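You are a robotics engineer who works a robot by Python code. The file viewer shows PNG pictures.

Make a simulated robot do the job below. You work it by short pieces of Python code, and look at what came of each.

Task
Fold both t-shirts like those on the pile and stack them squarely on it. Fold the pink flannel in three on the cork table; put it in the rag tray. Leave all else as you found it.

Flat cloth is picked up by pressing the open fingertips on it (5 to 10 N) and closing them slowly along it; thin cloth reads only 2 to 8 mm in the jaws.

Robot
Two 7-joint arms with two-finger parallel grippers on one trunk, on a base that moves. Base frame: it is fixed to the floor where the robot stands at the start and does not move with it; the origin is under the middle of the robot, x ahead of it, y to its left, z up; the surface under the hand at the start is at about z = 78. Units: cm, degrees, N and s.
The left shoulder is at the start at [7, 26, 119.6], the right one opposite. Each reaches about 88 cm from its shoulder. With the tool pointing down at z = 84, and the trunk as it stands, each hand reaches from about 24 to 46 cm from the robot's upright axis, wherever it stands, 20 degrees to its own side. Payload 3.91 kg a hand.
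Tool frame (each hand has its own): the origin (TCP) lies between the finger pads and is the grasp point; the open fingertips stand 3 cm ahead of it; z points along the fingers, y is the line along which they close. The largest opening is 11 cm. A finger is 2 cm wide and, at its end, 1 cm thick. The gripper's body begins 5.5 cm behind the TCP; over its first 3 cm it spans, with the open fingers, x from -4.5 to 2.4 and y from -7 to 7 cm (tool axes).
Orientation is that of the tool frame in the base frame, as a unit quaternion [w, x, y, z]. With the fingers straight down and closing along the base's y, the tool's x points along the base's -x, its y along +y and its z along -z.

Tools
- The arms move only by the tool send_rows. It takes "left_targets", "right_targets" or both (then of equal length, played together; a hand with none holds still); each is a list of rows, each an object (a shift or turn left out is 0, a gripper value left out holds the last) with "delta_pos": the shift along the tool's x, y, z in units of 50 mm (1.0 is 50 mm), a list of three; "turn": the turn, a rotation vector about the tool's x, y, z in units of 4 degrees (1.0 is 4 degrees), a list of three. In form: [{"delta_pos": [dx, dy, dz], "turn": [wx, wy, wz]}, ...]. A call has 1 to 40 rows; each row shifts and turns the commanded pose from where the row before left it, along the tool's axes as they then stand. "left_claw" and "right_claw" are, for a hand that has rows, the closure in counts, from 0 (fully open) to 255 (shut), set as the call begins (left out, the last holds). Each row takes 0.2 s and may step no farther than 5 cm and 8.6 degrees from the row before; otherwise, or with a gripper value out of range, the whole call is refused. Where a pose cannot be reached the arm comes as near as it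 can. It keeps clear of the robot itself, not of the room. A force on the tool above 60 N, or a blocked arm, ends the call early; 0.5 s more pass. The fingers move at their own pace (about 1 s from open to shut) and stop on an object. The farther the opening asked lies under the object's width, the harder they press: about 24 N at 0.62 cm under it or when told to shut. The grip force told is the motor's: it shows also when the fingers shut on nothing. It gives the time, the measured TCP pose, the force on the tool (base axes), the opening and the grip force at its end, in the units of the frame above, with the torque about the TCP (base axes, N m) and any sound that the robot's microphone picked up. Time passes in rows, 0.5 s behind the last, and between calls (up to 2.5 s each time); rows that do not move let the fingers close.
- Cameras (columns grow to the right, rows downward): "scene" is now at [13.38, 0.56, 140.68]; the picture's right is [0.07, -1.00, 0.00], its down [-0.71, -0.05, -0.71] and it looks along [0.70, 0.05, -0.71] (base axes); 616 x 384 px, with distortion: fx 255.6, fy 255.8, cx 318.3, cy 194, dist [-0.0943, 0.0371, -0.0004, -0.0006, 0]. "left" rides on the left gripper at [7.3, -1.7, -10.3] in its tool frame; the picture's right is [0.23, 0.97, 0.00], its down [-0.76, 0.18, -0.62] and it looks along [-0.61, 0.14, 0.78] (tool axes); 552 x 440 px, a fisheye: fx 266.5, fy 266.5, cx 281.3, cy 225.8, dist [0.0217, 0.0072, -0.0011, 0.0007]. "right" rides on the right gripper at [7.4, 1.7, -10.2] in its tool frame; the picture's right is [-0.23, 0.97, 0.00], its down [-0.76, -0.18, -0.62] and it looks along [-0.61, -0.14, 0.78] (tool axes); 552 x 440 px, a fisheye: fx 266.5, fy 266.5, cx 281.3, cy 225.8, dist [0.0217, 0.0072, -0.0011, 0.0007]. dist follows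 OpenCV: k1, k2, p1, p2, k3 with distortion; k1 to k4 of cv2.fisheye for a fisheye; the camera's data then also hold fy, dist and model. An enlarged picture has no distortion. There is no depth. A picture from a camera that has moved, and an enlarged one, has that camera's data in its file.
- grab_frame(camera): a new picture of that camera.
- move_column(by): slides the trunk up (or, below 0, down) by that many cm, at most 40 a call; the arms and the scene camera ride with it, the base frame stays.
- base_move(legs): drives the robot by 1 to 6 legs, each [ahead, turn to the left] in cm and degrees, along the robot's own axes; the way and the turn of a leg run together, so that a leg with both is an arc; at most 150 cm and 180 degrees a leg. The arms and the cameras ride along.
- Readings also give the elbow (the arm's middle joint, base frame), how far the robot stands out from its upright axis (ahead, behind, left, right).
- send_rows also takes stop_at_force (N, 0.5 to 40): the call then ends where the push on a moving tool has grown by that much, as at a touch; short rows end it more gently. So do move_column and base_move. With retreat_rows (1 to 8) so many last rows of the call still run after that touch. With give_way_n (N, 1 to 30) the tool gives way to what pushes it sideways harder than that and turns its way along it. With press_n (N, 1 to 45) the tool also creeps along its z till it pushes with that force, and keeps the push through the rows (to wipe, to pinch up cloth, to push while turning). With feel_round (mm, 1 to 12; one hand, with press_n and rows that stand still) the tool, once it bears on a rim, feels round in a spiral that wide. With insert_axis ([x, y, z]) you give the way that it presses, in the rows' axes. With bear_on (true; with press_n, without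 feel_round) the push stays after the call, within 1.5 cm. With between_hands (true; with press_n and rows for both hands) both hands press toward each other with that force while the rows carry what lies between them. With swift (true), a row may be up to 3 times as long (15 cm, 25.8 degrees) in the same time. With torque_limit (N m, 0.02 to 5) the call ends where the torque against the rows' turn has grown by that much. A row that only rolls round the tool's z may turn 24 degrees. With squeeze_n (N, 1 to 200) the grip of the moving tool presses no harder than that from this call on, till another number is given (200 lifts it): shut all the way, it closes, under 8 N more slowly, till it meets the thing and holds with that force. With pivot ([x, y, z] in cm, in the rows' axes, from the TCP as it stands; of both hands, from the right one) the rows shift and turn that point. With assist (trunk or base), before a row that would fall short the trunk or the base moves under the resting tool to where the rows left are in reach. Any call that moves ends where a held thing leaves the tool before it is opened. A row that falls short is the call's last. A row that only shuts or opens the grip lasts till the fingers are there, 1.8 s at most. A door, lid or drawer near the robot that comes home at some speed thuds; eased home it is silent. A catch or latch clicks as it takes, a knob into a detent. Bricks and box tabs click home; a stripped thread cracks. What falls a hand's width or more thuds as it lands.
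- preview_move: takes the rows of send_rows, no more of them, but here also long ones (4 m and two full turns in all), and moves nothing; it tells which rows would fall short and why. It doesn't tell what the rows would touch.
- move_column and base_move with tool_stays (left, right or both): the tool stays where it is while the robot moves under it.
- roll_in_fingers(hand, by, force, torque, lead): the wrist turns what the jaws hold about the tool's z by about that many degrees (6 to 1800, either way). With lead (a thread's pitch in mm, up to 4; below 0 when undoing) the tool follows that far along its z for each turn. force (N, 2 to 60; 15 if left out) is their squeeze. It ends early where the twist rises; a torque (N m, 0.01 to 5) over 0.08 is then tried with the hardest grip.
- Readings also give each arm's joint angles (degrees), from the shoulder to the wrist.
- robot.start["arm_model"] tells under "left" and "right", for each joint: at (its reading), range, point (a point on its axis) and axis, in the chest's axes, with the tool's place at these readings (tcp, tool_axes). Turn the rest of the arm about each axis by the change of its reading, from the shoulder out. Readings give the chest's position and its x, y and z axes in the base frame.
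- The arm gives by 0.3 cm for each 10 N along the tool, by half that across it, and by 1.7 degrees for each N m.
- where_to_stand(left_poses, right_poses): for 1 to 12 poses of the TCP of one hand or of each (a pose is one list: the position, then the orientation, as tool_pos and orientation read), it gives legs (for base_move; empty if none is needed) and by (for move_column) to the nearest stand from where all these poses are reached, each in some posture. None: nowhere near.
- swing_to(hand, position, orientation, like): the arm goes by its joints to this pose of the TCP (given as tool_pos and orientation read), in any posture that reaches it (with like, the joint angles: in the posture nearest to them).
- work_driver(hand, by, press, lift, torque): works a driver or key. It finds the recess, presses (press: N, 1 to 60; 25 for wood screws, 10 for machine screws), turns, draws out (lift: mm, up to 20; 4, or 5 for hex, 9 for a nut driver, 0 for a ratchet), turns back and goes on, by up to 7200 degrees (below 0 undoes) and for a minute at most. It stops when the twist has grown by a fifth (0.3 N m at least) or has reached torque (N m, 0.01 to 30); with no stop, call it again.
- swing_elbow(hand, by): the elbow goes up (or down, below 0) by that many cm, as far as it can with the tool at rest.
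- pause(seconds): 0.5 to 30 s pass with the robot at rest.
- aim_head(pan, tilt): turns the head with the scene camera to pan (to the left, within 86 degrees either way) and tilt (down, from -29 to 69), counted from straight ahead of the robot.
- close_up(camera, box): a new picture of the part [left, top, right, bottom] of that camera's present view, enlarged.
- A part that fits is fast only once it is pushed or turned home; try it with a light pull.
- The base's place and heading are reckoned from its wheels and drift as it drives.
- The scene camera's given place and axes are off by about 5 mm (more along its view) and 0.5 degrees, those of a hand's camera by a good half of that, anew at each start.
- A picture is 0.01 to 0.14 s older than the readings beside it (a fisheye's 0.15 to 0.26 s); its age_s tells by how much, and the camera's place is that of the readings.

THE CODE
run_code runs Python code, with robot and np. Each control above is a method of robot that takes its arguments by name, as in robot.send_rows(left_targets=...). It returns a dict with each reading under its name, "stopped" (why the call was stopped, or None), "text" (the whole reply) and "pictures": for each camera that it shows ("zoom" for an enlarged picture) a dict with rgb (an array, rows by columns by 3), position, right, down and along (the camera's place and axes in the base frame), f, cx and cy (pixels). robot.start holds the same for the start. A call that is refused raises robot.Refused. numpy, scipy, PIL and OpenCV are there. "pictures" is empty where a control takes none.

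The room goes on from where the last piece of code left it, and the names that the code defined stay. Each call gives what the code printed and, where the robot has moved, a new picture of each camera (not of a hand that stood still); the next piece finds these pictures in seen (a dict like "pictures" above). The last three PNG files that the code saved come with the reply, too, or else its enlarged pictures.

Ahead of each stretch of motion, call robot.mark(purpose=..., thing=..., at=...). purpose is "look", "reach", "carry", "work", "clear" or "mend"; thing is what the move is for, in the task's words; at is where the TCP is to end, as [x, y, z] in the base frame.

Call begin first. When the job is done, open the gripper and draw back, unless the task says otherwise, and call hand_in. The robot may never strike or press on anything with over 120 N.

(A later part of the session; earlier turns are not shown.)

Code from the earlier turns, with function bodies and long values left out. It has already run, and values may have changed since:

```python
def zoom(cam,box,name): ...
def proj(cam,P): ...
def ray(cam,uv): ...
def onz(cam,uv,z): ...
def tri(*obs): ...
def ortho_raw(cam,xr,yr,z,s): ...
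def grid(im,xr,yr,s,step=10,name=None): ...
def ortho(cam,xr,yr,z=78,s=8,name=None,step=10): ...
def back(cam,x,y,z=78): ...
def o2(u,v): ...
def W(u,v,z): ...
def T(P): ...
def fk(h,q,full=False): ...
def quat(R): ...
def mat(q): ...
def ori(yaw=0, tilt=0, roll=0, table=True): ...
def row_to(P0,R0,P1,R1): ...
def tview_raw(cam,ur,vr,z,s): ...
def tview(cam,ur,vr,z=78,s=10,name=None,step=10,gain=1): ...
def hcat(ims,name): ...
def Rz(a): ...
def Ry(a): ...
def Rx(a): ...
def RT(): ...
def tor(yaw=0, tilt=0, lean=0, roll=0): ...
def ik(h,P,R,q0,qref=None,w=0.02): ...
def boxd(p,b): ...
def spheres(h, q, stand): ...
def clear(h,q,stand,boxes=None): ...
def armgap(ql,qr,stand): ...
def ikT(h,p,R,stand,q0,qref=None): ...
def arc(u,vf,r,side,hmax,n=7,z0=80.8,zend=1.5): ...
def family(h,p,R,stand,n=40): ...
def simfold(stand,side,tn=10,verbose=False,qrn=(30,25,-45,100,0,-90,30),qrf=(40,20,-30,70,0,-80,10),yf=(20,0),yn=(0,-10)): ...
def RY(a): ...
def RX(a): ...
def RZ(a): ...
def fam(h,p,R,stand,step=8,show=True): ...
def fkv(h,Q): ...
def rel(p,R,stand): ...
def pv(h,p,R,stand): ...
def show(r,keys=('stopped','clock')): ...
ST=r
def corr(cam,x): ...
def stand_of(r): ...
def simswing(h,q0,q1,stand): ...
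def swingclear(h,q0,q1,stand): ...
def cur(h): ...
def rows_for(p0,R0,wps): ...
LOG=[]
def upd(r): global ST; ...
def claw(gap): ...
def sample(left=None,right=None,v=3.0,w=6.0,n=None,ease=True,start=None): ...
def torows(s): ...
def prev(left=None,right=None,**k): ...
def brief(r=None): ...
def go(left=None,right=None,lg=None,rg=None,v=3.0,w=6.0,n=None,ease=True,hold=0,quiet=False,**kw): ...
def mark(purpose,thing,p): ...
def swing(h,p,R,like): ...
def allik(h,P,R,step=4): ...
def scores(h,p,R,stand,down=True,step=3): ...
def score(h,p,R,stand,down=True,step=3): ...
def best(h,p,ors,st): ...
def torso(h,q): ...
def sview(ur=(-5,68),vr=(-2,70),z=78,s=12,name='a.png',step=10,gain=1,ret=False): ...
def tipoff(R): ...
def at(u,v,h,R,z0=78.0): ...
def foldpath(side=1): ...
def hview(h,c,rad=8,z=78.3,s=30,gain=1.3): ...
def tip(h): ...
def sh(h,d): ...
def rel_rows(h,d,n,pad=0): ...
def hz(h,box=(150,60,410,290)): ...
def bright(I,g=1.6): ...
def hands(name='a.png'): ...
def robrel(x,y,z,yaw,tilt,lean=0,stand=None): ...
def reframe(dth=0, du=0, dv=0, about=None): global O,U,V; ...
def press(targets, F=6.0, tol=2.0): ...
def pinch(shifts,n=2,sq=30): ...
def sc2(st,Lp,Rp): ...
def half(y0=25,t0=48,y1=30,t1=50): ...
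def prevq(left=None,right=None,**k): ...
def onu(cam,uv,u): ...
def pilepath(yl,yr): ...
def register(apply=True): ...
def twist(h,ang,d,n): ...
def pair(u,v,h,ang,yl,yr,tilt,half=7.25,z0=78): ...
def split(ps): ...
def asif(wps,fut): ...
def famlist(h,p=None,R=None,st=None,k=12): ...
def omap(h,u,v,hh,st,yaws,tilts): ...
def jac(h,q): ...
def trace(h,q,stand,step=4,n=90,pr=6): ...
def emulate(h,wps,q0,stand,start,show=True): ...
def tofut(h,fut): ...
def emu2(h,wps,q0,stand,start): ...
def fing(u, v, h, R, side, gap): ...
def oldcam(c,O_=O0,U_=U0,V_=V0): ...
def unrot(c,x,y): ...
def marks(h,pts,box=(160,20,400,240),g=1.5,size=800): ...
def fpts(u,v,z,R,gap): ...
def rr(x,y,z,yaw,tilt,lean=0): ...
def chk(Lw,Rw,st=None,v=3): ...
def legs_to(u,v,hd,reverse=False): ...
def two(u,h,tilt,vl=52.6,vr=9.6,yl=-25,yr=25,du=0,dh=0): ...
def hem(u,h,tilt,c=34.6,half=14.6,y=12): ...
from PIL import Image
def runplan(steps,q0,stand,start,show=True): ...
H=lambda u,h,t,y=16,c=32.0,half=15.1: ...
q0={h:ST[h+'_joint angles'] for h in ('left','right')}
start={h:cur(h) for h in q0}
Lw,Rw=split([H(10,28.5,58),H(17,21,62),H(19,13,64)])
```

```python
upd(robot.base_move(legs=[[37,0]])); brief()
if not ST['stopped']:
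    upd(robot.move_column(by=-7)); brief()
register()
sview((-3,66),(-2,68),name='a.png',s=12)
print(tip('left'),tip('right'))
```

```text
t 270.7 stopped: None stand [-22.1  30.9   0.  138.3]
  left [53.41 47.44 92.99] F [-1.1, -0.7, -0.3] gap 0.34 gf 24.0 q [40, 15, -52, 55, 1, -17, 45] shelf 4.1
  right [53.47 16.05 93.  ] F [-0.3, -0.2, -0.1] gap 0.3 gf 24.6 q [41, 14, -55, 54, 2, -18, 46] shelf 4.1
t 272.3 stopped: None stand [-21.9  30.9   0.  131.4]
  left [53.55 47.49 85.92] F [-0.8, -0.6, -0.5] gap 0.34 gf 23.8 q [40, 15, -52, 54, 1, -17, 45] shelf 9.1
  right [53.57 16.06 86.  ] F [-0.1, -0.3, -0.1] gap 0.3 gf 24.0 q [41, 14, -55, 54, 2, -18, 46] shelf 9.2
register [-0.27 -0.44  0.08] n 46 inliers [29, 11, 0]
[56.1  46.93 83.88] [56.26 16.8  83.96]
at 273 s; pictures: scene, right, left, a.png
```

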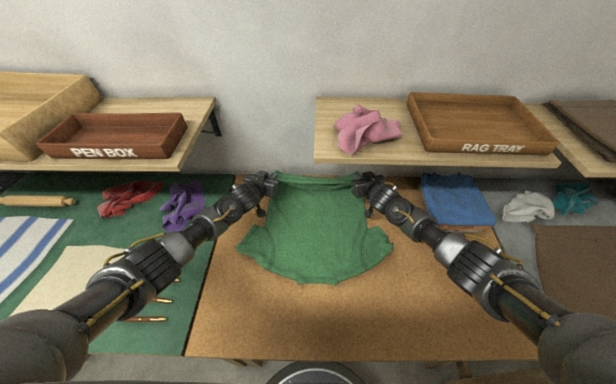

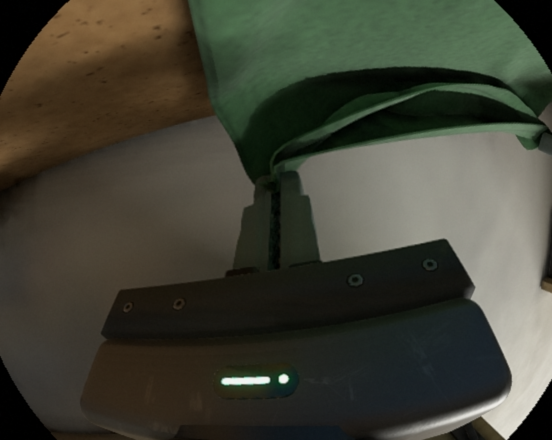

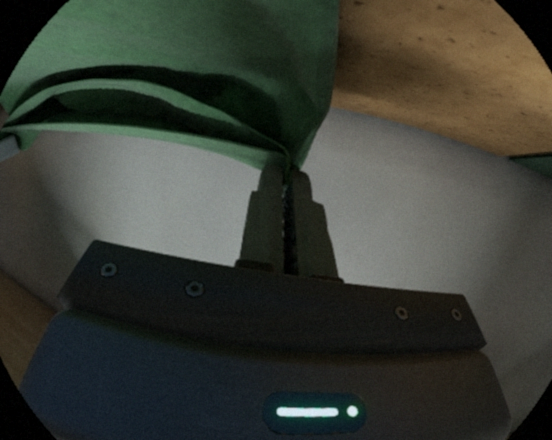

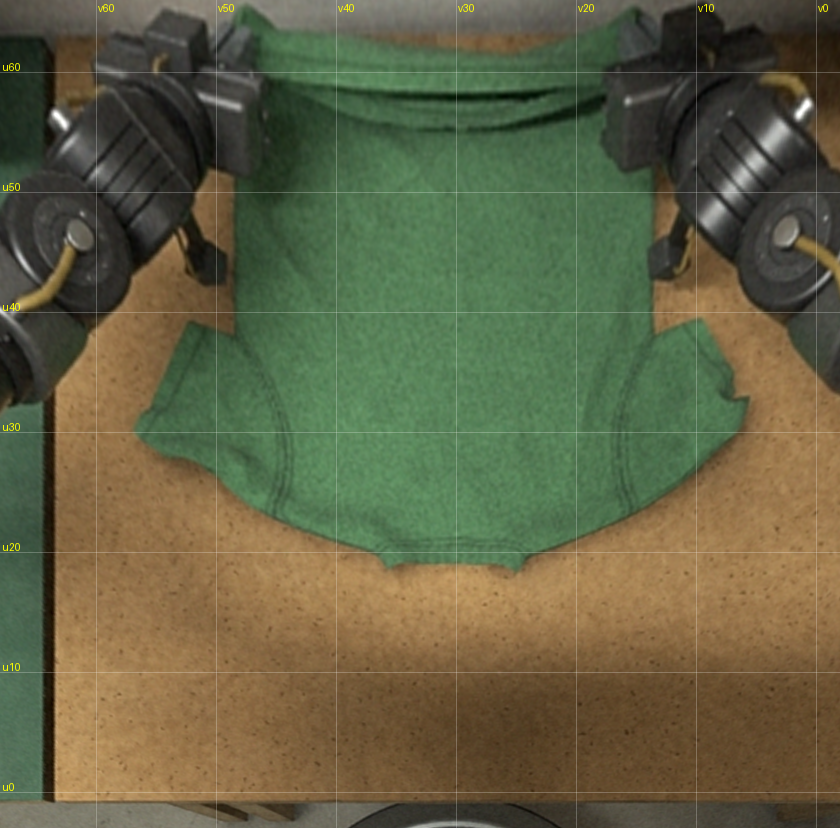

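```python
def yt(R):
    z=R[:,2]; y=R[:,1]
    return round(np.degrees(np.arctan2(-y[0],y[1]))), round(np.degrees(np.arccos(-z[2])))
last=None
for l in LOG:
    try:
        s=stand_of(l); o=[f"{l['clock']:6.1f} st {np.round(s).astype(int).tolist()}"]
        for h in ('left','right'):
            p=T(l[h+'_tool_pos']); R=RT().T@mat(l[h+'_orientation']); t=p+tipoff(R)
            o.append(f"{h[0]} {t[0]:5.1f} {t[1]:5.1f} {t[2]-78:5.1f} y{yt(R)[0]:4d} t{yt(R)[1]:3d} g{l[h+'_finger_gap']:.1f}")
        print(' | '.join(o))
    except Exception as e: print(e)
```

```text
6.0 y -46 t 50 g4.0 | r   8.2   9.9   7.9 y  24 t 50 g3.0
  97.9 st [-27, 34, 0, 126] | l   8.8  27.1   2.4 y -46 t 50 g4.0 | r   8.2   9.9   7.9 y  24 t 50 g3.0
  99.7 st [-27, 34, 0, 126] | l   8.8  27.1   2.4 y -46 t 50 g0.4 | r   8.2   9.9   7.9 y  24 t 50 g3.0
 101.2 st [-27, 34, 0, 126] | l   5.9  25.0   2.5 y -45 t 51 g0.4 | r   8.2   9.9   7.9 y  24 t 50 g3.0
 102.0 st [-27, 34, 0, 126] | l   6.1  25.9   2.5 y -46 t 51 g0.4 | r   8.2   9.9   7.9 y  24 t 50 g3.0
 103.0 st [-27, 34, 0, 126] | l   6.1  25.9   2.5 y -46 t 51 g2.8 | r   8.2   9.9   7.9 y  24 t 50 g3.0
 105.3 st [-27, 34, 0, 126] | l   6.5  45.9   8.1 y -31 t 50 g2.8 | r   8.2   9.9   7.9 y  24 t 50 g3.0
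 107.0 st [-27, 34, 0, 135] | l   6.5  45.9  17.0 y -31 t 50 g2.8 | r   8.2   9.9  17.0 y  24 t 50 g3.0
 115.3 st [-35, 3, 12, 135] | l  -4.4  21.6  17.0 y -18 t 50 g2.8 | r   4.8 -13.2  16.9 y  37 t 50 g3.0
 116.3 st [-35, 3, 12, 135] | l  -4.5  21.6  17.1 y -18 t 50 g2.8 | r   4.9 -13.2  16.9 y  37 t 50 g3.0
 119.7 st [-35, 3, 12, 135] | l  16.2  33.3   5.5 y -90 t  0 g11.0 | r   4.9 -13.2  16.9 y  37 t 50 g3.0
 121.5 st [-35, 3, 12, 135] | l  16.1  33.4   1.3 y -90 t  0 g11.0 | r   4.9 -13.2  16.9 y  37 t 50 g3.0
 122.5 st [-35, 3, 12, 135] | l  16.2  33.4   0.7 y -90 t  0 g11.0 | r   4.8 -13.2  16.9 y  37 t 50 g3.0
 124.0 st [-35, 3, 12, 135] | l  16.3  33.3   0.7 y -65 t  0 g11.0 | r   4.8 -13.3  16.9 y  37 t 50 g3.0
 126.2 st [-35, 3, 12, 135] | l  17.8  31.4   0.7 y -21 t  0 g11.0 | r   4.8 -13.2  17.0 y  37 t 50 g3.0
 128.9 st [-35, 3, 12, 135] | l  17.7  28.4   0.7 y  43 t  1 g11.0 | r   4.8 -13.2  17.0 y  37 t 50 g3.0
 131.7 st [-35, 3, 12, 135] | l  17.8  25.3   0.7 y 107 t  1 g11.0 | r   4.8 -13.2  16.9 y  37 t 50 g3.0
 133.1 st [-35, 3, 12, 135] | l  17.7  24.6   0.7 y  88 t  1 g11.0 | r   4.8 -13.2  16.9 y  37 t 50 g3.0
 133.9 st [-35, 3, 12, 135] | l  17.7  24.8   0.7 y  95 t  1 g11.0 | r   4.8 -13.2  17.0 y  37 t 50 g3.0
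 137.7 st [-35, 3, 12, 135] | l  19.7  42.4   6.9 y   0 t 38 g9.0 | r   4.9 -13.2  16.9 y  37 t 50 g3.0
 139.7 st [-35, 3, 12, 126] | l  19.8  42.4   6.9 y   0 t 38 g9.0 | r   4.9 -13.2   7.9 y  37 t 50 g3.0
 143.5 st [-35, 3, 12, 126] | l  25.8  32.1   4.4 y -20 t 42 g4.6 | r  25.8  15.6   4.5 y  20 t 42 g4.8
 145.3 st [-35, 3, 12, 126] | l  26.1  32.4   0.6 y -20 t 43 g4.6 | r  26.1  15.8   0.5 y  20 t 42 g4.8
 146.0 st [-35, 3, 12, 126] | l  26.1  32.4   0.5 y -20 t 43 g4.6 | r  26.1  15.8   0.5 y  20 t 43 g4.8
 147.3 st [-35, 3, 12, 126] | l  25.6  31.2   0.7 y -20 t 42 g0.5 | r  25.5  17.1   0.7 y  20 t 43 g0.5
 148.7 st [-35, 3, 12, 126] | l  24.9  31.1   4.7 y -20 t 46 g0.5 | r  25.0  17.1   4.8 y  20 t 46 g0.5
 150.3 st [-35, 3, 12, 126] | l  24.9  31.1   4.6 y -20 t 46 g0.5 | r  25.0  17.2   4.8 y  20 t 46 g0.5
 153.0 st [-35, 3, 12, 126] | l  16.2  26.5  27.0 y -13 t 74 g0.5 | r  18.4  12.1  27.0 y  37 t 74 g0.5
 161.3 st [-35, 3, -12, 126] | l  21.3   3.5  27.0 y -37 t 74 g0.5 | r  17.5 -10.5  27.1 y  13 t 74 g0.5
 165.5 st [-35, 3, -12, 126] | l  32.7 -10.8  25.0 y -32 t 72 g0.5 | r  31.8 -25.3  25.0 y  14 t 72 g0.5
 168.3 st [-35, 3, -12, 126] | l  32.7 -10.9  25.0 y -32 t 72 g0.5 | r  31.8 -25.4  25.0 y  13 t 72 g0.5
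 172.6 st [-22, 0, -12, 126] | l  32.5 -11.1  25.0 y -32 t 72 g0.5 | r  31.6 -25.6  25.0 y  13 t 72 g0.5
 174.6 st [-22, 0, -12, 126] | l  40.5 -11.0  19.7 y -32 t 70 g0.5 | r  40.4 -25.4  19.7 y  12 t 70 g0.5
 179.1 st [-22, 0, -12, 126] | l  55.8 -11.0   5.7 y -32 t 48 g0.5 | r  55.7 -25.7   5.6 y  11 t 48 g0.5
 179.9 st [-22, 0, -12, 126] | l  56.2 -11.0   4.9 y -32 t 47 g0.5 | r  56.0 -25.5   4.8 y  12 t 47 g0.5
 181.5 st [-22, 0, -12, 126] | l  56.6  -8.3   4.8 y -32 t 48 g3.1 | r  56.6 -28.3   4.8 y  12 t 47 g3.1
 183.8 st [-22, 0, -12, 126] | l  40.6  -3.9  10.5 y -28 t 54 g3.0 | r  40.4 -32.5  10.6 y   9 t 54 g3.0
 186.2 st [-22, 0, -12, 126] | l  51.4   2.6   3.0 y -13 t 61 g11.0 | r  40.4 -32.5  10.6 y   9 t 54 g3.0
 187.8 st [-22, 0, -12, 126] | l  51.7  -1.9   3.1 y -12 t 61 g10.9 | r  40.4 -32.5  10.7 y   9 t 54 g3.0
 189.8 st [-22, 0, -12, 126] | l  36.7   6.0  10.0 y -25 t 52 g5.0 | r  40.4 -32.5  10.6 y   9 t 54 g3.0
 191.7 st [-33, 3, -12, 126] | l  25.1   8.4  10.0 y -25 t 52 g5.0 | r  28.9 -30.1  10.6 y   9 t 54 g3.0
 194.0 st [-33, 3, -12, 126] | l  25.1   8.4  10.0 y -26 t 52 g5.0 | r  14.4 -27.9  10.0 y  55 t 48 g4.0
 196.1 st [-33, 3, -12, 126] | l   7.8   5.1   8.0 y -50 t 50 g4.0 | r  14.4 -28.0  10.1 y  55 t 48 g4.0
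 198.0 st [-33, 3, -12, 126] | l  10.2  -1.0   5.0 y -25 t 43 g3.4 | r  16.1 -24.7   6.2 y  80 t 33 g4.0
 199.2 st [-33, 3, -12, 126] | l  10.7  -2.3   2.0 y -20 t 42 g3.4 | r  15.6 -22.7   2.2 y  81 t 32 g3.1
 200.6 st [-33, 3, -12, 126] | l  11.0  -2.4   0.4 y -20 t 43 g3.4 | r  15.6 -21.5   0.3 y  82 t 32 g3.1
 201.3 st [-33, 3, -12, 126] | l  11.0  -2.4   0.4 y -20 t 43 g3.4 | r  15.6 -21.5   0.3 y  82 t 32 g3.1
 202.7 st [-33, 3, -12, 126] | l  10.7  -3.0   0.5 y -20 t 42 g0.4 | r  15.7 -21.6   0.3 y  82 t 32 g0.4
 206.3 st [-33, 3, -12, 126] | l  25.4   7.5  22.8 y -37 t 68 g0.4 | r  18.4 -27.1  22.8 y  28 t 66 g0.3
 207.5 st [-33, 3, -12, 126] | l  25.4   7.5  22.8 y -37 t 68 g0.4 | r  18.4 -27.1  22.8 y  28 t 66 g0.3
 209.9 st [-33, 3, -12, 126] | l  28.7  11.7  36.8 y -37 t 82 g0.4 | r  19.7 -29.9  32.8 y  13 t 82 g0.4
 213.1 st [-33, 3, -12, 133] | l  28.7  11.7  43.8 y -37 t 82 g0.4 | r  19.7 -29.8  39.8 y  13 t 82 g0.4
 223.9 st [-37, 31, 0, 133] | l  21.6  52.5  43.8 y -25 t 82 g0.3 | r  21.6   9.9  39.8 y  25 t 82 g0.3
 226.2 st [-37, 31, 0, 126] | l  21.6  52.5  36.9 y -25 t 82 g0.3 | r  21.6  10.0  32.9 y  25 t 82 g0.3
 229.2 st [-37, 31, 0, 126] | l  32.4  52.4  17.9 y -25 t 76 g0.3 | r  32.3   9.4  17.9 y  25 t 76 g0.3
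 231.1 st [-27, 31, 0, 126] | l  42.4  52.4  18.0 y -25 t 76 g0.3 | r  42.2   9.3  18.0 y  25 t 76 g0.3
 233.9 st [-27, 31, 0, 126] | l  54.4  52.3  12.9 y -25 t 72 g0.3 | r  54.4   9.5  12.9 y  25 t 72 g0.3
 235.7 st [-27, 31, 0, 126] | l  55.0  52.3   4.1 y -25 t 55 g0.3 | r  54.7   9.2   4.0 y  25 t 55 g0.3
 236.7 st [-27, 31, 0, 126] | l  54.9  52.4   4.0 y -25 t 55 g4.0 | r  54.7   9.4   4.0 y  25 t 55 g4.0
 239.2 st [-27, 31, 0, 126] | l  30.3  49.6   3.0 y -10 t 38 g4.0 | r  29.4  19.0   3.0 y  10 t 38 g4.0
 240.1 st [-27, 31, 0, 126] | l  29.8  49.8   1.5 y -10 t 38 g3.4 | r  29.4  19.0   1.5 y  10 t 38 g3.4
 241.0 st [-27, 31, 0, 126] | l  29.8  49.9   0.3 y -10 t 38 g3.4 | r  29.4  19.1   0.2 y  10 t 38 g3.4
 241.7 st [-27, 31, 0, 126] | l  29.8  49.9   0.2 y -10 t 38 g3.4 | r  29.4  19.1   0.2 y  10 t 38 g3.4
 243.1 st [-27, 31, 0, 126] | l  29.6  49.0   0.3 y -10 t 38 g0.3 | r  29.2  20.1   0.2 y  10 t 38 g0.3
 245.2 st [-27, 31, 0, 126] | l  23.4  49.0   8.8 y -16 t 55 g0.3 | r  23.4  19.8   8.7 y  16 t 55 g0.3
 247.1 st [-49, 31, 0, 126] | l   1.8  49.1   8.7 y -16 t 54 g0.3 | r   1.7  19.9   8.7 y  16 t 55 g0.3
 249.6 st [-49, 31, 0, 126] | l   1.6  49.1   8.7 y -16 t 55 g0.3 | r   1.6  19.9   8.8 y  16 t 55 g0.3
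 251.6 st [-49, 31, 0, 126] | l   1.6  49.1   8.7 y -16 t 55 g0.3 | r   1.6  19.9   8.8 y  16 t 55 g0.3
 253.5 st [-49, 31, 0, 126] | l   1.6  49.1   8.7 y -16 t 55 g0.3 | r   1.6  19.9   8.7 y  16 t 55 g0.3
 255.2 st [-49, 31, 0, 126] | l   4.6  47.7  13.0 y -16 t 55 g0.3 | r   4.5  17.5  13.0 y  16 t 55 g0.3
 257.5 st [-49, 31, 0, 138] | l   4.6  47.7  24.9 y -16 t 55 g0.3 | r   4.6  17.5  25.0 y  16 t 55 g0.3
 259.3 st [-67, 31, 0, 138] | l -13.9  47.8  24.8 y -16 t 55 g0.3 | r -13.9  17.6  24.9 y  16 t 55 g0.3
 261.6 st [-68, 31, 0, 138] | l  -9.1  46.9  32.3 y -16 t 55 g0.3 | r  -9.0  16.7  32.2 y  16 t 55 g0.3
 264.6 st [-58, 31, 0, 138] | l   0.1  47.0  32.4 y -16 t 55 g0.3 | r   0.2  16.7  32.3 y  17 t 55 g0.3
 267.9 st [-58, 31, 0, 138] | l  19.4  47.0  12.8 y -16 t 64 g0.3 | r  19.6  16.9  12.8 y  16 t 64 g0.3
 270.7 st [-22, 31, 0, 138] | l  56.0  46.9  13.0 y -16 t 64 g0.3 | r  56.2  16.8  13.0 y  16 t 64 g0.3
 272.3 st [-22, 31, 0, 131] | l  56.1  46.9   5.9 y -16 t 64 g0.3 | r  56.3  16.8   6.0 y  16 t 64 g0.3
at 273 s; pictures: none, as the robot has not moved
```

```python
for l in LOG:
    if l['clock']>98: break
    s=stand_of(l); o=[f"{l['clock']:5.1f} {np.round(s).astype(int).tolist()}"]
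    for h in ('left','right'):
        p=T(l[h+'_tool_pos']); R=RT().T@mat(l[h+'_orientation']); t=p+tipoff(R)
        o.append(f"{h[0]} {t[0]:.1f} {t[1]:.1f} {t[2]-78:.1f} y{yt(R)[0]} t{yt(R)[1]} g{l[h+'_finger_gap']:.1f}")
    print(' | '.join(o))
a=zoom('left',[150,20,400,240],'a.png'); b=zoom('right',[150,20,400,240],'b.png')
print('left edge',[T(onz(a,uv,78.2)).round(1) for uv in []])
hcat([bright(Image.fromarray(x['rgb']).rotate(180),2.0) for x in (a,b)],'b.png')
import os; print([f for f in os.listdir('.') if f.endswith('png')])
```

```text
12.7 [-27, 34, 1, 126] | l 14.6 64.1 46.0 y2 t0 g4.5 | r 2.0 21.7 54.9 y1 t0 g11.0
 19.7 [-27, 34, 1, 126] | l 19.3 58.4 11.0 y20 t30 g4.5 | r 2.0 21.7 54.9 y1 t0 g11.0
 22.4 [-27, 34, 1, 126] | l 19.3 58.4 11.0 y20 t30 g4.5 | r 6.5 41.2 7.9 y30 t15 g11.0
 24.1 [-27, 34, 24, 126] | l 6.2 74.6 11.0 y43 t30 g4.5 | r 1.1 53.8 7.9 y53 t15 g11.0
 25.3 [-27, 35, 24, 126] | l 6.2 74.7 10.9 y43 t30 g4.5 | r 1.1 53.8 7.9 y53 t15 g11.0
 30.8 [-27, 34, 24, 126] | l 6.2 74.7 10.9 y43 t30 g4.5 | r 26.9 40.9 9.4 y31 t48 g11.0
 33.2 [-27, 34, 24, 126] | l 5.5 50.9 2.5 y0 t30 g4.0 | r 41.5 60.1 2.5 y31 t48 g4.0
 35.8 [-27, 34, 24, 126] | l 5.1 50.9 0.4 y0 t30 g4.0 | r 41.6 60.3 0.3 y32 t48 g4.0
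 36.6 [-27, 34, 24, 126] | l 5.1 50.9 0.3 y0 t30 g4.0 | r 41.6 60.3 0.2 y32 t48 g4.0
 38.3 [-27, 34, 24, 126] | l 5.0 49.5 0.3 y0 t30 g0.3 | r 42.3 59.0 0.3 y32 t48 g0.4
 42.1 [-27, 34, 24, 126] | l 4.7 39.3 1.3 y-13 t37 g0.3 | r 41.7 28.7 1.9 y-23 t46 g0.4
 43.2 [-27, 34, 24, 126] | l 4.7 39.2 1.4 y-13 t37 g3.0 | r 41.8 28.7 1.8 y-23 t46 g3.1
 46.0 [-27, 34, 24, 126] | l 4.7 34.8 6.3 y-13 t37 g3.0 | r 37.7 26.7 8.9 y-23 t46 g3.1
 49.8 [-27, 34, 24, 126] | l 19.1 72.4 10.4 y19 t48 g4.0 | r 21.2 34.4 8.1 y39 t35 g4.0
 52.6 [-27, 34, -26, 126] | l 31.6 23.1 10.4 y-31 t48 g4.0 | r 3.6 -2.8 8.1 y-12 t35 g4.0
 54.1 [-27, 34, -26, 126] | l 31.7 23.1 10.4 y-31 t48 g4.0 | r 3.6 -2.8 8.1 y-12 t35 g4.0
 56.2 [-27, 35, -26, 126] | l 40.2 7.0 2.5 y-33 t48 g4.0 | r 4.6 17.8 2.5 y-1 t30 g4.0
 57.6 [-27, 35, -26, 126] | l 39.7 7.4 0.4 y-33 t48 g4.1 | r 4.7 18.0 0.3 y-1 t30 g4.0
 58.3 [-27, 35, -26, 126] | l 39.7 7.4 0.4 y-33 t48 g4.1 | r 4.7 18.0 0.2 y-1 t30 g3.9
 59.6 [-27, 34, -26, 126] | l 40.4 8.6 0.4 y-33 t48 g0.3 | r 4.6 19.5 0.2 y-1 t30 g0.3
 63.9 [-27, 34, -26, 126] | l 41.7 35.6 2.5 y21 t46 g0.3 | r 5.1 29.1 1.3 y11 t37 g0.3
 65.0 [-27, 34, -26, 126] | l 41.7 35.5 2.5 y20 t46 g3.0 | r 5.1 29.1 1.3 y11 t37 g3.0
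 67.6 [-27, 34, -26, 126] | l 38.8 40.6 8.6 y21 t46 g3.0 | r 5.2 33.6 6.3 y11 t37 g3.0
 72.0 [-27, 34, 0, 126] | l 38.7 41.9 8.6 y22 t45 g3.0 | r 2.2 47.9 6.3 y37 t37 g3.0
 73.3 [-27, 34, 0, 126] | l 38.7 41.9 8.6 y22 t45 g3.0 | r 2.2 48.0 6.3 y37 t37 g3.0
 77.7 [-27, 34, 0, 126] | l 50.7 40.5 2.9 y-26 t48 g4.0 | r 49.6 24.9 2.9 y24 t48 g4.0
 79.1 [-27, 34, 0, 126] | l 49.7 40.6 0.5 y-26 t48 g4.0 | r 48.6 25.1 0.4 y25 t48 g4.0
 79.7 [-27, 34, 0, 126] | l 49.7 40.6 0.4 y-26 t49 g4.0 | r 48.6 25.1 0.3 y25 t48 g4.0
 80.4 [-27, 34, 0, 126] | l 49.7 40.6 0.4 y-26 t49 g4.0 | r 48.6 25.1 0.3 y25 t48 g4.0
 81.7 [-27, 34, 0, 126] | l 49.3 39.8 0.5 y-26 t49 g0.4 | r 48.2 25.9 0.4 y25 t49 g0.4
 86.5 [-27, 34, 0, 126] | l 10.2 41.1 3.3 y-31 t55 g0.4 | r 11.0 27.3 3.5 y29 t55 g0.4
 88.8 [-27, 34, 0, 126] | l 7.8 41.5 6.0 y-37 t72 g0.4 | r 8.3 27.0 6.0 y35 t71 g0.4
 92.9 [-27, 34, 0, 126] | l 13.5 41.6 5.0 y-35 t66 g0.4 | r 13.9 27.0 5.0 y34 t66 g0.4
 94.2 [-27, 34, 0, 126] | l 6.5 43.0 5.0 y-36 t64 g3.0 | r 6.7 25.8 5.1 y34 t64 g3.0
 96.5 [-27, 34, 0, 126] | l 8.3 27.9 6.0 y-46 t50 g4.0 | r 8.2 9.9 7.9 y24 t50 g3.0
 97.9 [-27, 34, 0, 126] | l 8.8 27.1 2.4 y-46 t50 g4.0 | r 8.2 9.9 7.9 y24 t50 g3.0
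left edge []
['a.png', 'c.png', 's.png', 'b.png']
at 273 s; pictures: a.png, b.png
```

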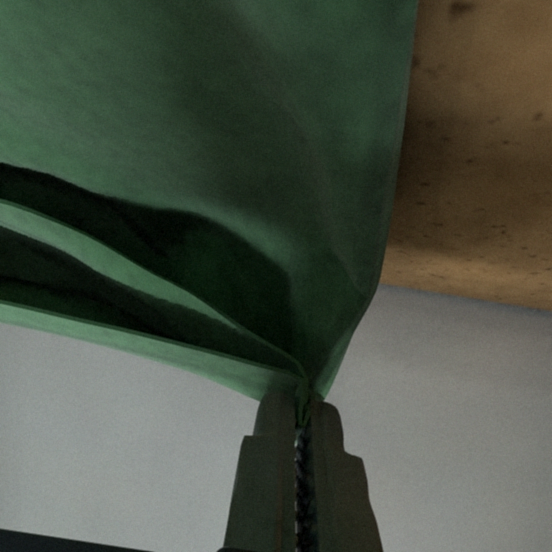

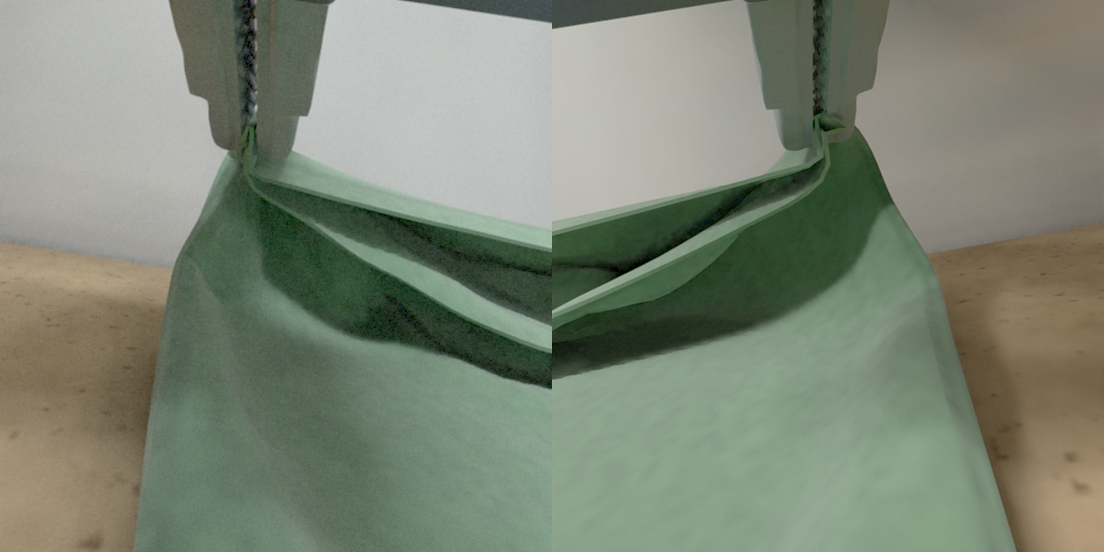

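```python
q0={h:ST[h+'_joint angles'] for h in ('left','right')}; start={h:cur(h) for h in q0}
H=lambda u,h,t,y=16,c=31.3,half=15.6: hem(u,h,t,c=c,half=half,y=y)
SH=lambda u,h,t=36,y=18: hem(u,h,t,c=30.4,half=11.5,y=y)
for t in (52,56):
    print(t); runplan([('rows',[H(60.4,4.2,t)]),('rows',[H(54,8,t),SH(30,6,42),SH(24.5,2.5)]),('rows',[SH(24.5,0.2),SH(9.5,0.2,30)])],q0,stand_of(ST),start)
```

```text
52
   left err 0.01 q [ 55.   3. -52.  19. -13.  -9.  45.] margin 17 shelf 3.8 torso 4.3 elbow z 111
   right err 0.0 q [ 55.   3. -54.  21. -12. -10.  48.] margin 19 shelf 2.9 torso 4.2 elbow z 111
   left err 0.0 q [ 18.  29. -57. 112. -16. -69.  62.] margin 28 shelf 3.7 torso 4.4 elbow z 99
   right err 0.0 q [ 19.  30. -58. 112. -17. -69.  65.] margin 29 shelf 3.7 torso 4.4 elbow z 100
   left err 0.6 q [  49.   26. -133.  123.   47.  -80.   65.] margin 14 shelf 17.3 torso 7.9 elbow z 107
   right err 0.65 q [  49.   27. -134.  123.   50.  -80.   62.] margin 13 shelf 20.0 torso 8.0 elbow z 107
56
   left err 0.0 q [ 52.   5. -52.  24.  -9.  -8.  45.] margin 22 shelf 4.2 torso 4.4 elbow z 110
   right err 0.0 q [ 52.   5. -54.  25.  -8.  -9.  48.] margin 23 shelf 4.2 torso 4.3 elbow z 109
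   left err 0.0 q [ 17.  28. -56. 112. -15. -69.  60.] margin 30 shelf 4.8 torso 4.5 elbow z 99
   right err 0.0 q [ 18.  30. -57. 112. -16. -69.  63.] margin 31 shelf 4.8 torso 4.5 elbow z 99
   left err 0.61 q [  47.   26. -132.  123.   49.  -80.   61.] margin 15 shelf 17.8 torso 7.9 elbow z 106
   right err 0.66 q [  47.   27. -133.  123.   53.  -80.   59.] margin 14 shelf 20.5 torso 8.0 elbow z 106
at 273 s; pictures: none, as the robot has not moved
```

```python
mark('work','green t-shirt',(58,31.3,84.5))
Lw,Rw=split([H(60.4,4.2,55)])
if chk(Lw,Rw):
    go(Lw,Rw,v=1.6,stop_at_force=6)
    mark('clear','green t-shirt',(28,30.4,86))
    Lw,Rw=split([H(60.2,4.6,55,half=16.4)])
    go(Lw,Rw,lg=3.4,rg=3.4,v=0.3,ease=False,hold=2)
    Lw,Rw=split([H(55,8.5,56,half=16.6),SH(31,6,42)])
    go(Lw,Rw,v=3.5)
    sview((-3,66),(-2,68),name='a.png',s=12)
```

```text
left err 0.0 end [ 53.   5. -52.  23. -10.  -8.  45.] shelf 4.1 elbow z 110
  right err 0.0 end [ 53.   5. -54.  25.  -9.  -9.  48.] shelf 4.1 elbow z 110
  every row is in reach
t 275.1 stopped: None stand [-21.5  30.6   0.3 131.4]
  left [58.46 47.37 84.54] F [-0.5, -0.6, -0.3] gap 0.34 gf 23.7 q [52, 5, -51, 24, -10, -9, 45] shelf 4.1
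  right [58.52 15.18 84.48] F [-0.1, 0.7, -0.3] gap 0.3 gf 23.8 q [52, 4, -54, 24, -9, -9, 47] shelf 4.1
t 276.5 stopped: None stand [-21.5  30.6   0.3 131.4]
  left [58.26 48.31 84.91] F [-0.2, -0.2, 0.0] gap 3.42 gf 0.2 q [51, 7, -51, 29, -11, -11, 45] shelf 4.3
  right [58.2  14.31 84.95] F [0.2, 0.6, 0.0] gap 3.39 gf 0.0 q [51, 8, -53, 31, -10, -13, 48] shelf 4.4
t 278.9 stopped: None stand [-21.5  30.6   0.3 131.3]
  left [29.66 42.4  86.7 ] F [0.5, 0.1, -0.1] gap 3.42 gf 0.0 q [23, 28, -53, 108, -18, -65, 60] shelf 16.3
  right [29.71 18.5  86.81] F [0.4, 0.3, -0.1] gap 3.39 gf 0.0 q [23, 29, -54, 109, -18, -64, 63] shelf 15.4
at 279 s; pictures: scene, right, left, a.png
```

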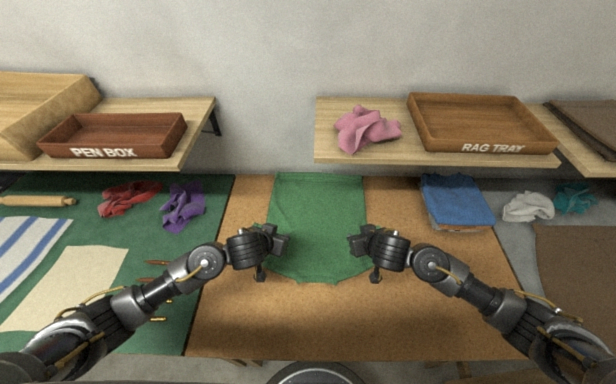

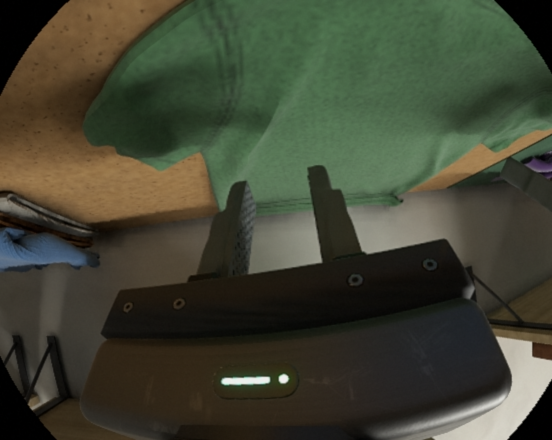

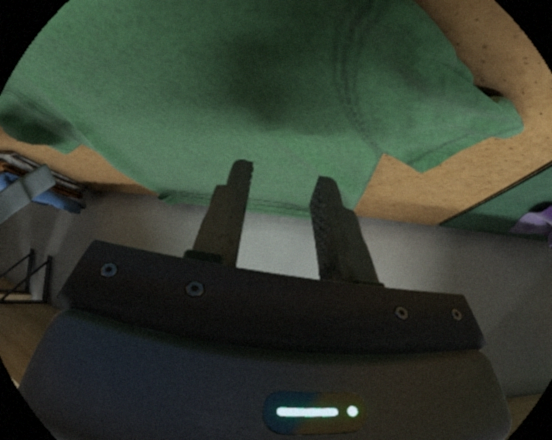

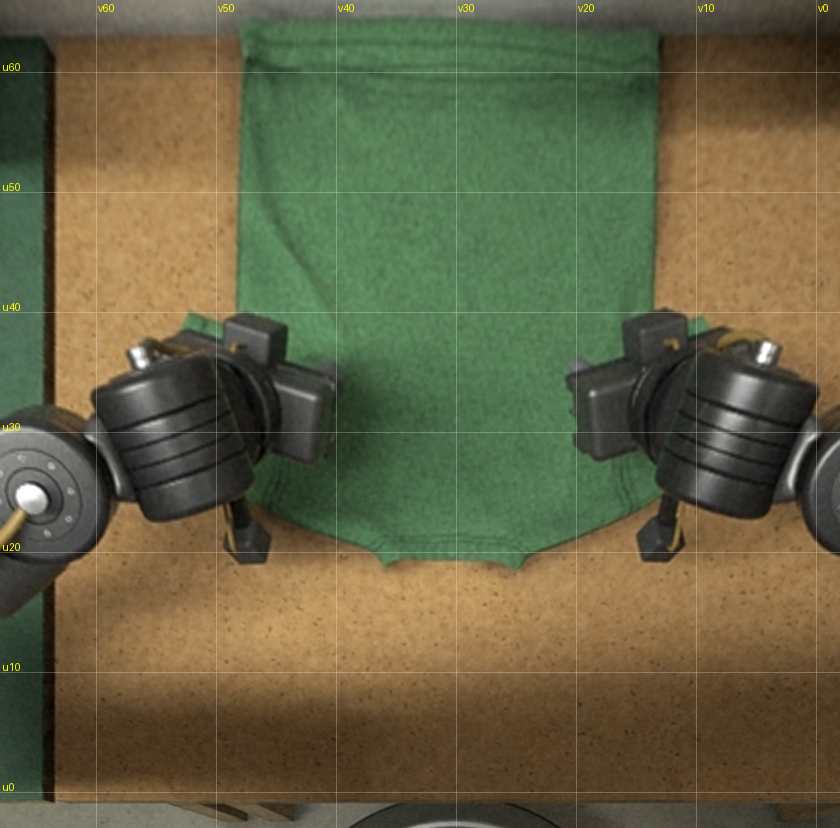

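```python
mark('reach','green t-shirt',(23,30.4,81))
R_l=tor(-18,36); R_r=tor(18,36)
Lw,Rw=split([SH(25.2,2.2),SH(24.5,0.9)])
go(Lw,Rw,v=2.5,quiet=True)
press({'left':(24.5,41.9,78.25,R_l),'right':(24.5,18.9,78.25,R_r)},F=4.5,tol=1.5)
mark('work','green t-shirt',(9,30.4,81))
upd(robot.base_move(legs=[[-14.5,0]],stop_at_force=15)); brief()
register()
sview((-3,66),(-2,68),name='a.png',s=12)
```

```text
pressed {'left': ([24.53, 41.85, 78.35], [-0.4, 1.0, 3.9]), 'right': ([24.49, 18.94, 78.28], [0.4, 0.1, 3.0])}
t 284.8 stopped: None stand [-36.   30.5   0.3 131.3]
  left [ 9.05 42.16 81.24] F [2.0, -0.4, 4.4] gap 3.42 gf 0.0 q [20, 29, -63, 108, -7, -66, 59] shelf 32.9
  right [ 8.96 18.53 81.17] F [1.6, 0.1, 2.9] gap 3.39 gf 0.0 q [20, 31, -64, 109, -8, -65, 60] shelf 32.9
register [ 0.13  0.24 -0.09] n 42 inliers [12, 14, 13]
at 285 s; pictures: scene, right, left, a.png
```

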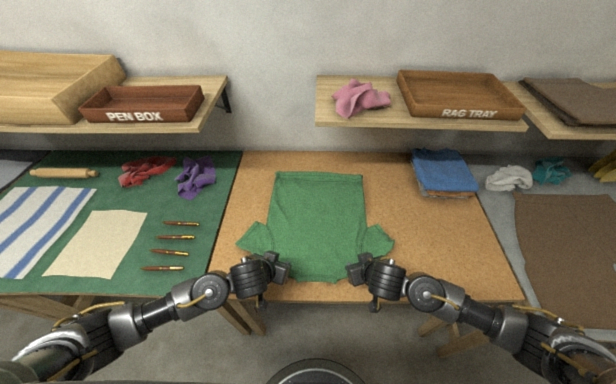

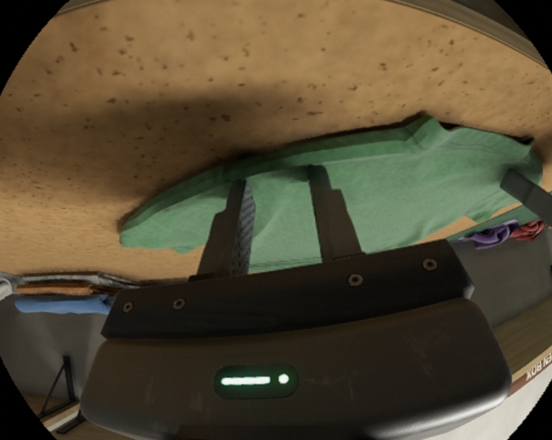

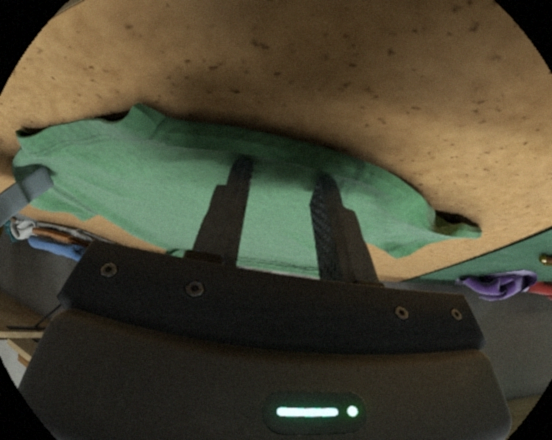

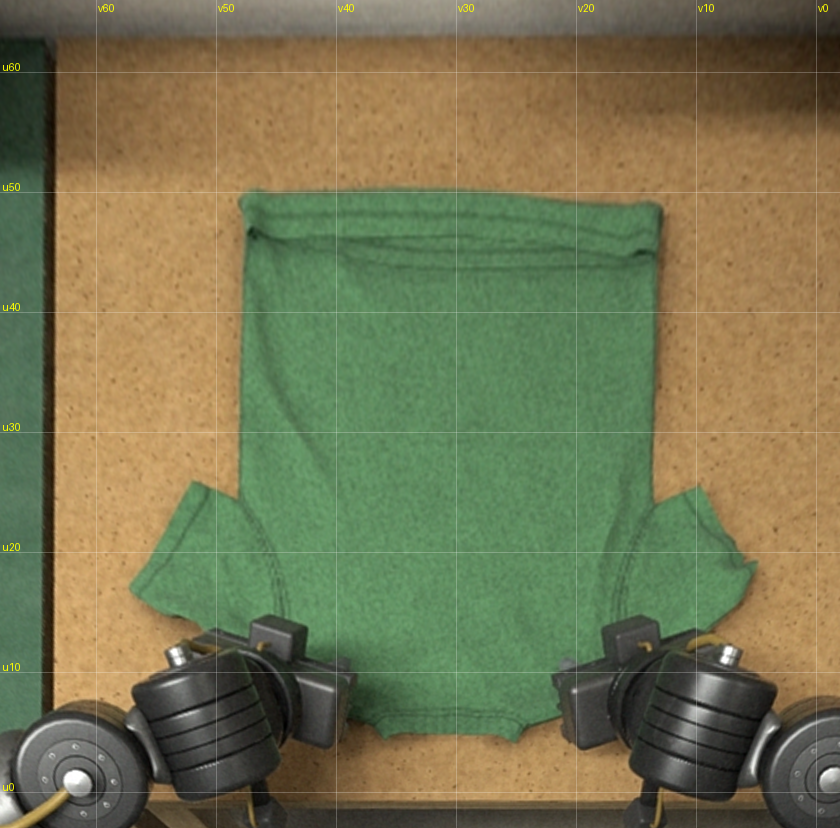

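```python
p=zoom('scene',[265,160,375,205],'a.png'); Image.open('a.png').resize((1400,int(1400*p['rgb'].shape[0]/p['rgb'].shape[1])),Image.LANCZOS).save('a.png')
a=zoom('scene',[268,162,308,192],'b.png'); b=zoom('scene',[332,162,372,192],'c.png')
hcat([bright(Image.fromarray(x['rgb']),1.5) for x in (a,b)],'b.png')
sview((38,56),(10,52),name='c.png',s=30,step=2,gain=1.4)
```

```text
at 285 s; pictures: a.png, b.png, c.png
```

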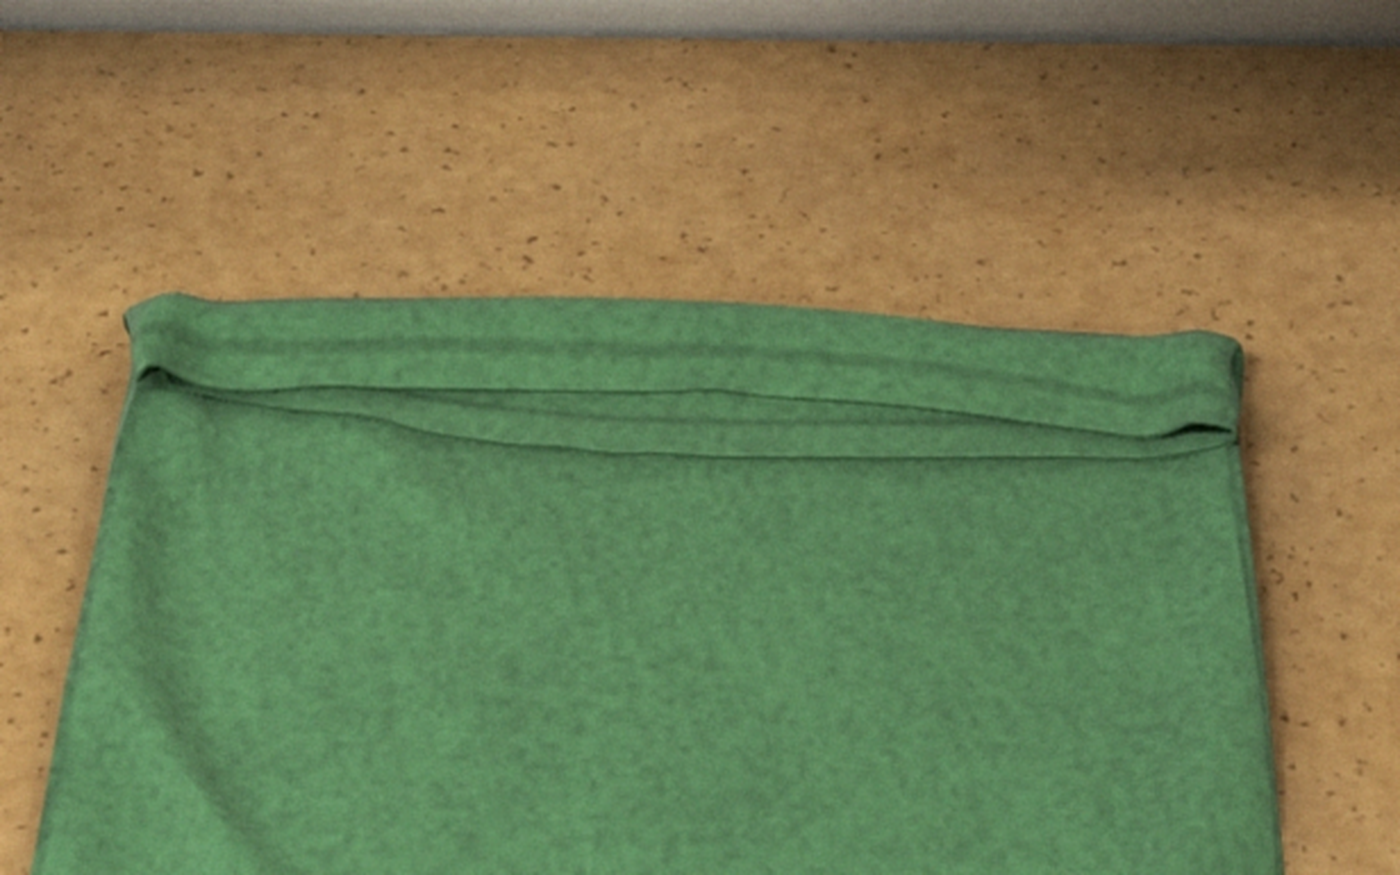

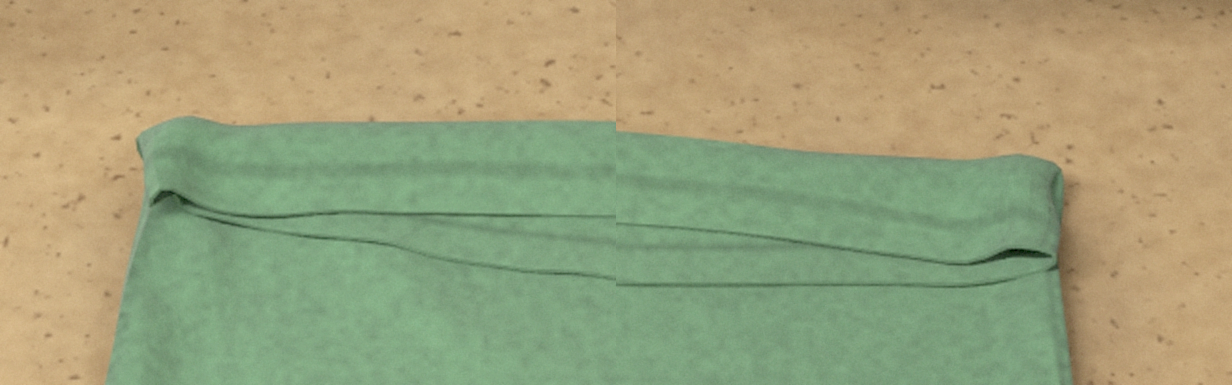

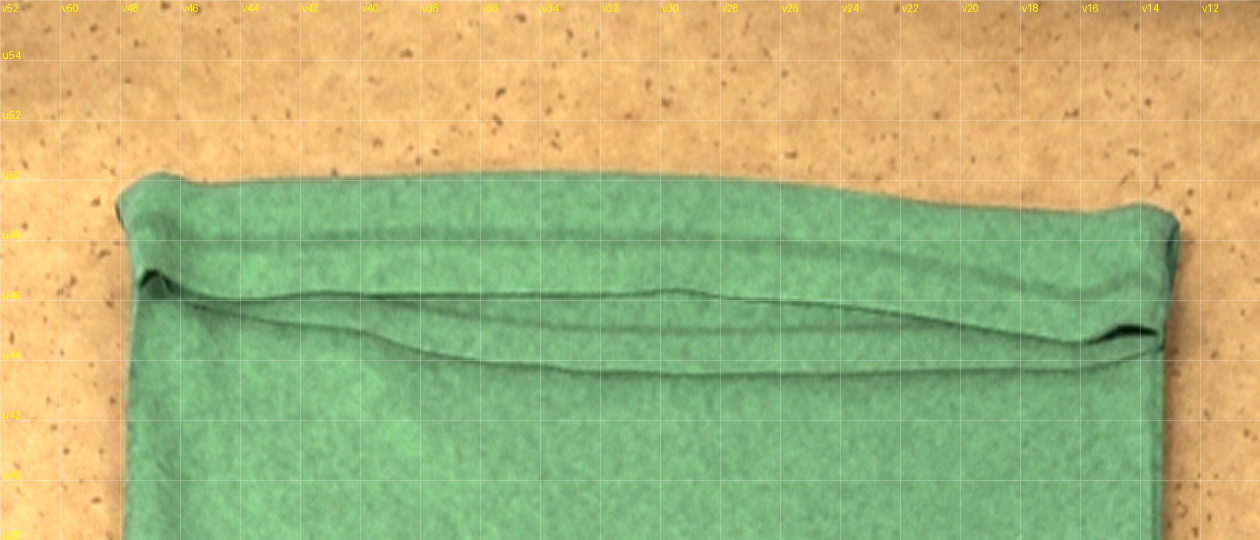

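```python
SW=lambda u,h,t=50,y=10,half=11.2,c=30.4: hem(u,h,t,c=c,half=half,y=y)
q0={h:ST[h+'_joint angles'] for h in ('left','right')}; start={h:cur(h) for h in q0}
runplan([('rows',[SH(10.5,3,38),SW(23,8.3,48)]),('base',14),('col',-5),('rows',[SW(42,0.5),SW(56,0.5)])],q0,stand_of(ST),start)
mark('mend','green t-shirt',(35,30.4,84))
Lw,Rw=split([SH(10.3,2.5,37),SW(23,8.3,48)])
if chk(Lw,Rw):
    go(Lw,Rw,lg=9,rg=9,v=3)
    upd(robot.base_move(legs=[[14,0]])); brief()
    upd(robot.move_column(by=-5)); brief()
    register()
    hcat([bright(Image.fromarray(robot.close_up(camera=h,box=[110,40,450,250])['pictures']['zoom']['rgb']).rotate(180),1.6) for h in ('left','right')],'b.png')
    sview((-3,66),(-2,68),name='a.png',s=12)
```

```text
left err 0.0 q [ 31.  25. -62. 101.   0. -65.  57.] margin 31 shelf 22.2 torso 7.9 elbow z 102
   right err 0.0 q [ 31.  26. -62. 102.  -1. -64.  59.] margin 30 shelf 20.7 torso 8.1 elbow z 102
base 14 -> [-22.2  30.8   0.1 131.3] shelf [np.float64(14.3), np.float64(11.6)]
col -5 shelf [np.float64(18.2), np.float64(15.3)]
   left err 0.0 q [ 48.   7. -57.  47.  -9. -34.  56.] margin 30 shelf 8.3 torso 4.9 elbow z 102
   right err 0.0 q [ 48.   9. -57.  48.  -9. -34.  57.] margin 32 shelf 8.3 torso 5.1 elbow z 102
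  left err 0.0 end [ 31.  25. -62. 101.   0. -65.  58.] shelf 22.2 elbow z 102
  right err 0.0 end [ 31.  26. -62. 102.  -1. -64.  59.] shelf 20.7 elbow z 102
  every row is in reach
t 286.8 stopped: None stand [-36.2  30.8   0.1 131.3]
  left [21.37 41.83 88.91] F [-0.1, 0.0, -0.1] gap 9.04 gf 0.1 q [31, 25, -62, 101, 0, -65, 58] shelf 22.2
  right [21.38 18.94 88.89] F [-0.1, 0.0, -0.2] gap 9.01 gf 0.1 q [31, 26, -62, 102, -2, -64, 60] shelf 20.6
t 288.5 stopped: None stand [-22.1  30.9   0.2 131.3]
  left [35.33 41.98 88.77] F [0.1, -0.2, 0.0] gap 9.04 gf 0.1 q [31, 25, -62, 101, 0, -65, 58] shelf 14.3
  right [35.36 19.08 88.77] F [0.0, 0.4, 0.0] gap 9.01 gf 0.0 q [31, 26, -62, 102, -2, -64, 60] shelf 11.5
t 289.8 stopped: None stand [-22.4  30.8   0.2 126.2]
  left [35.2  42.   83.91] F [-0.2, 0.1, 0.0] gap 9.04 gf 0.1 q [31, 25, -62, 101, 0, -65, 58] shelf 18.1
  right [35.23 19.06 83.92] F [0.3, 0.0, -0.5] gap 9.01 gf 0.0 q [31, 26, -62, 102, -2, -64, 60] shelf 15.3
register [-0.21 -0.26  0.17] n 42 inliers [20, 10, 2]
at 290 s; pictures: scene, right, left, b.png, a.png
```

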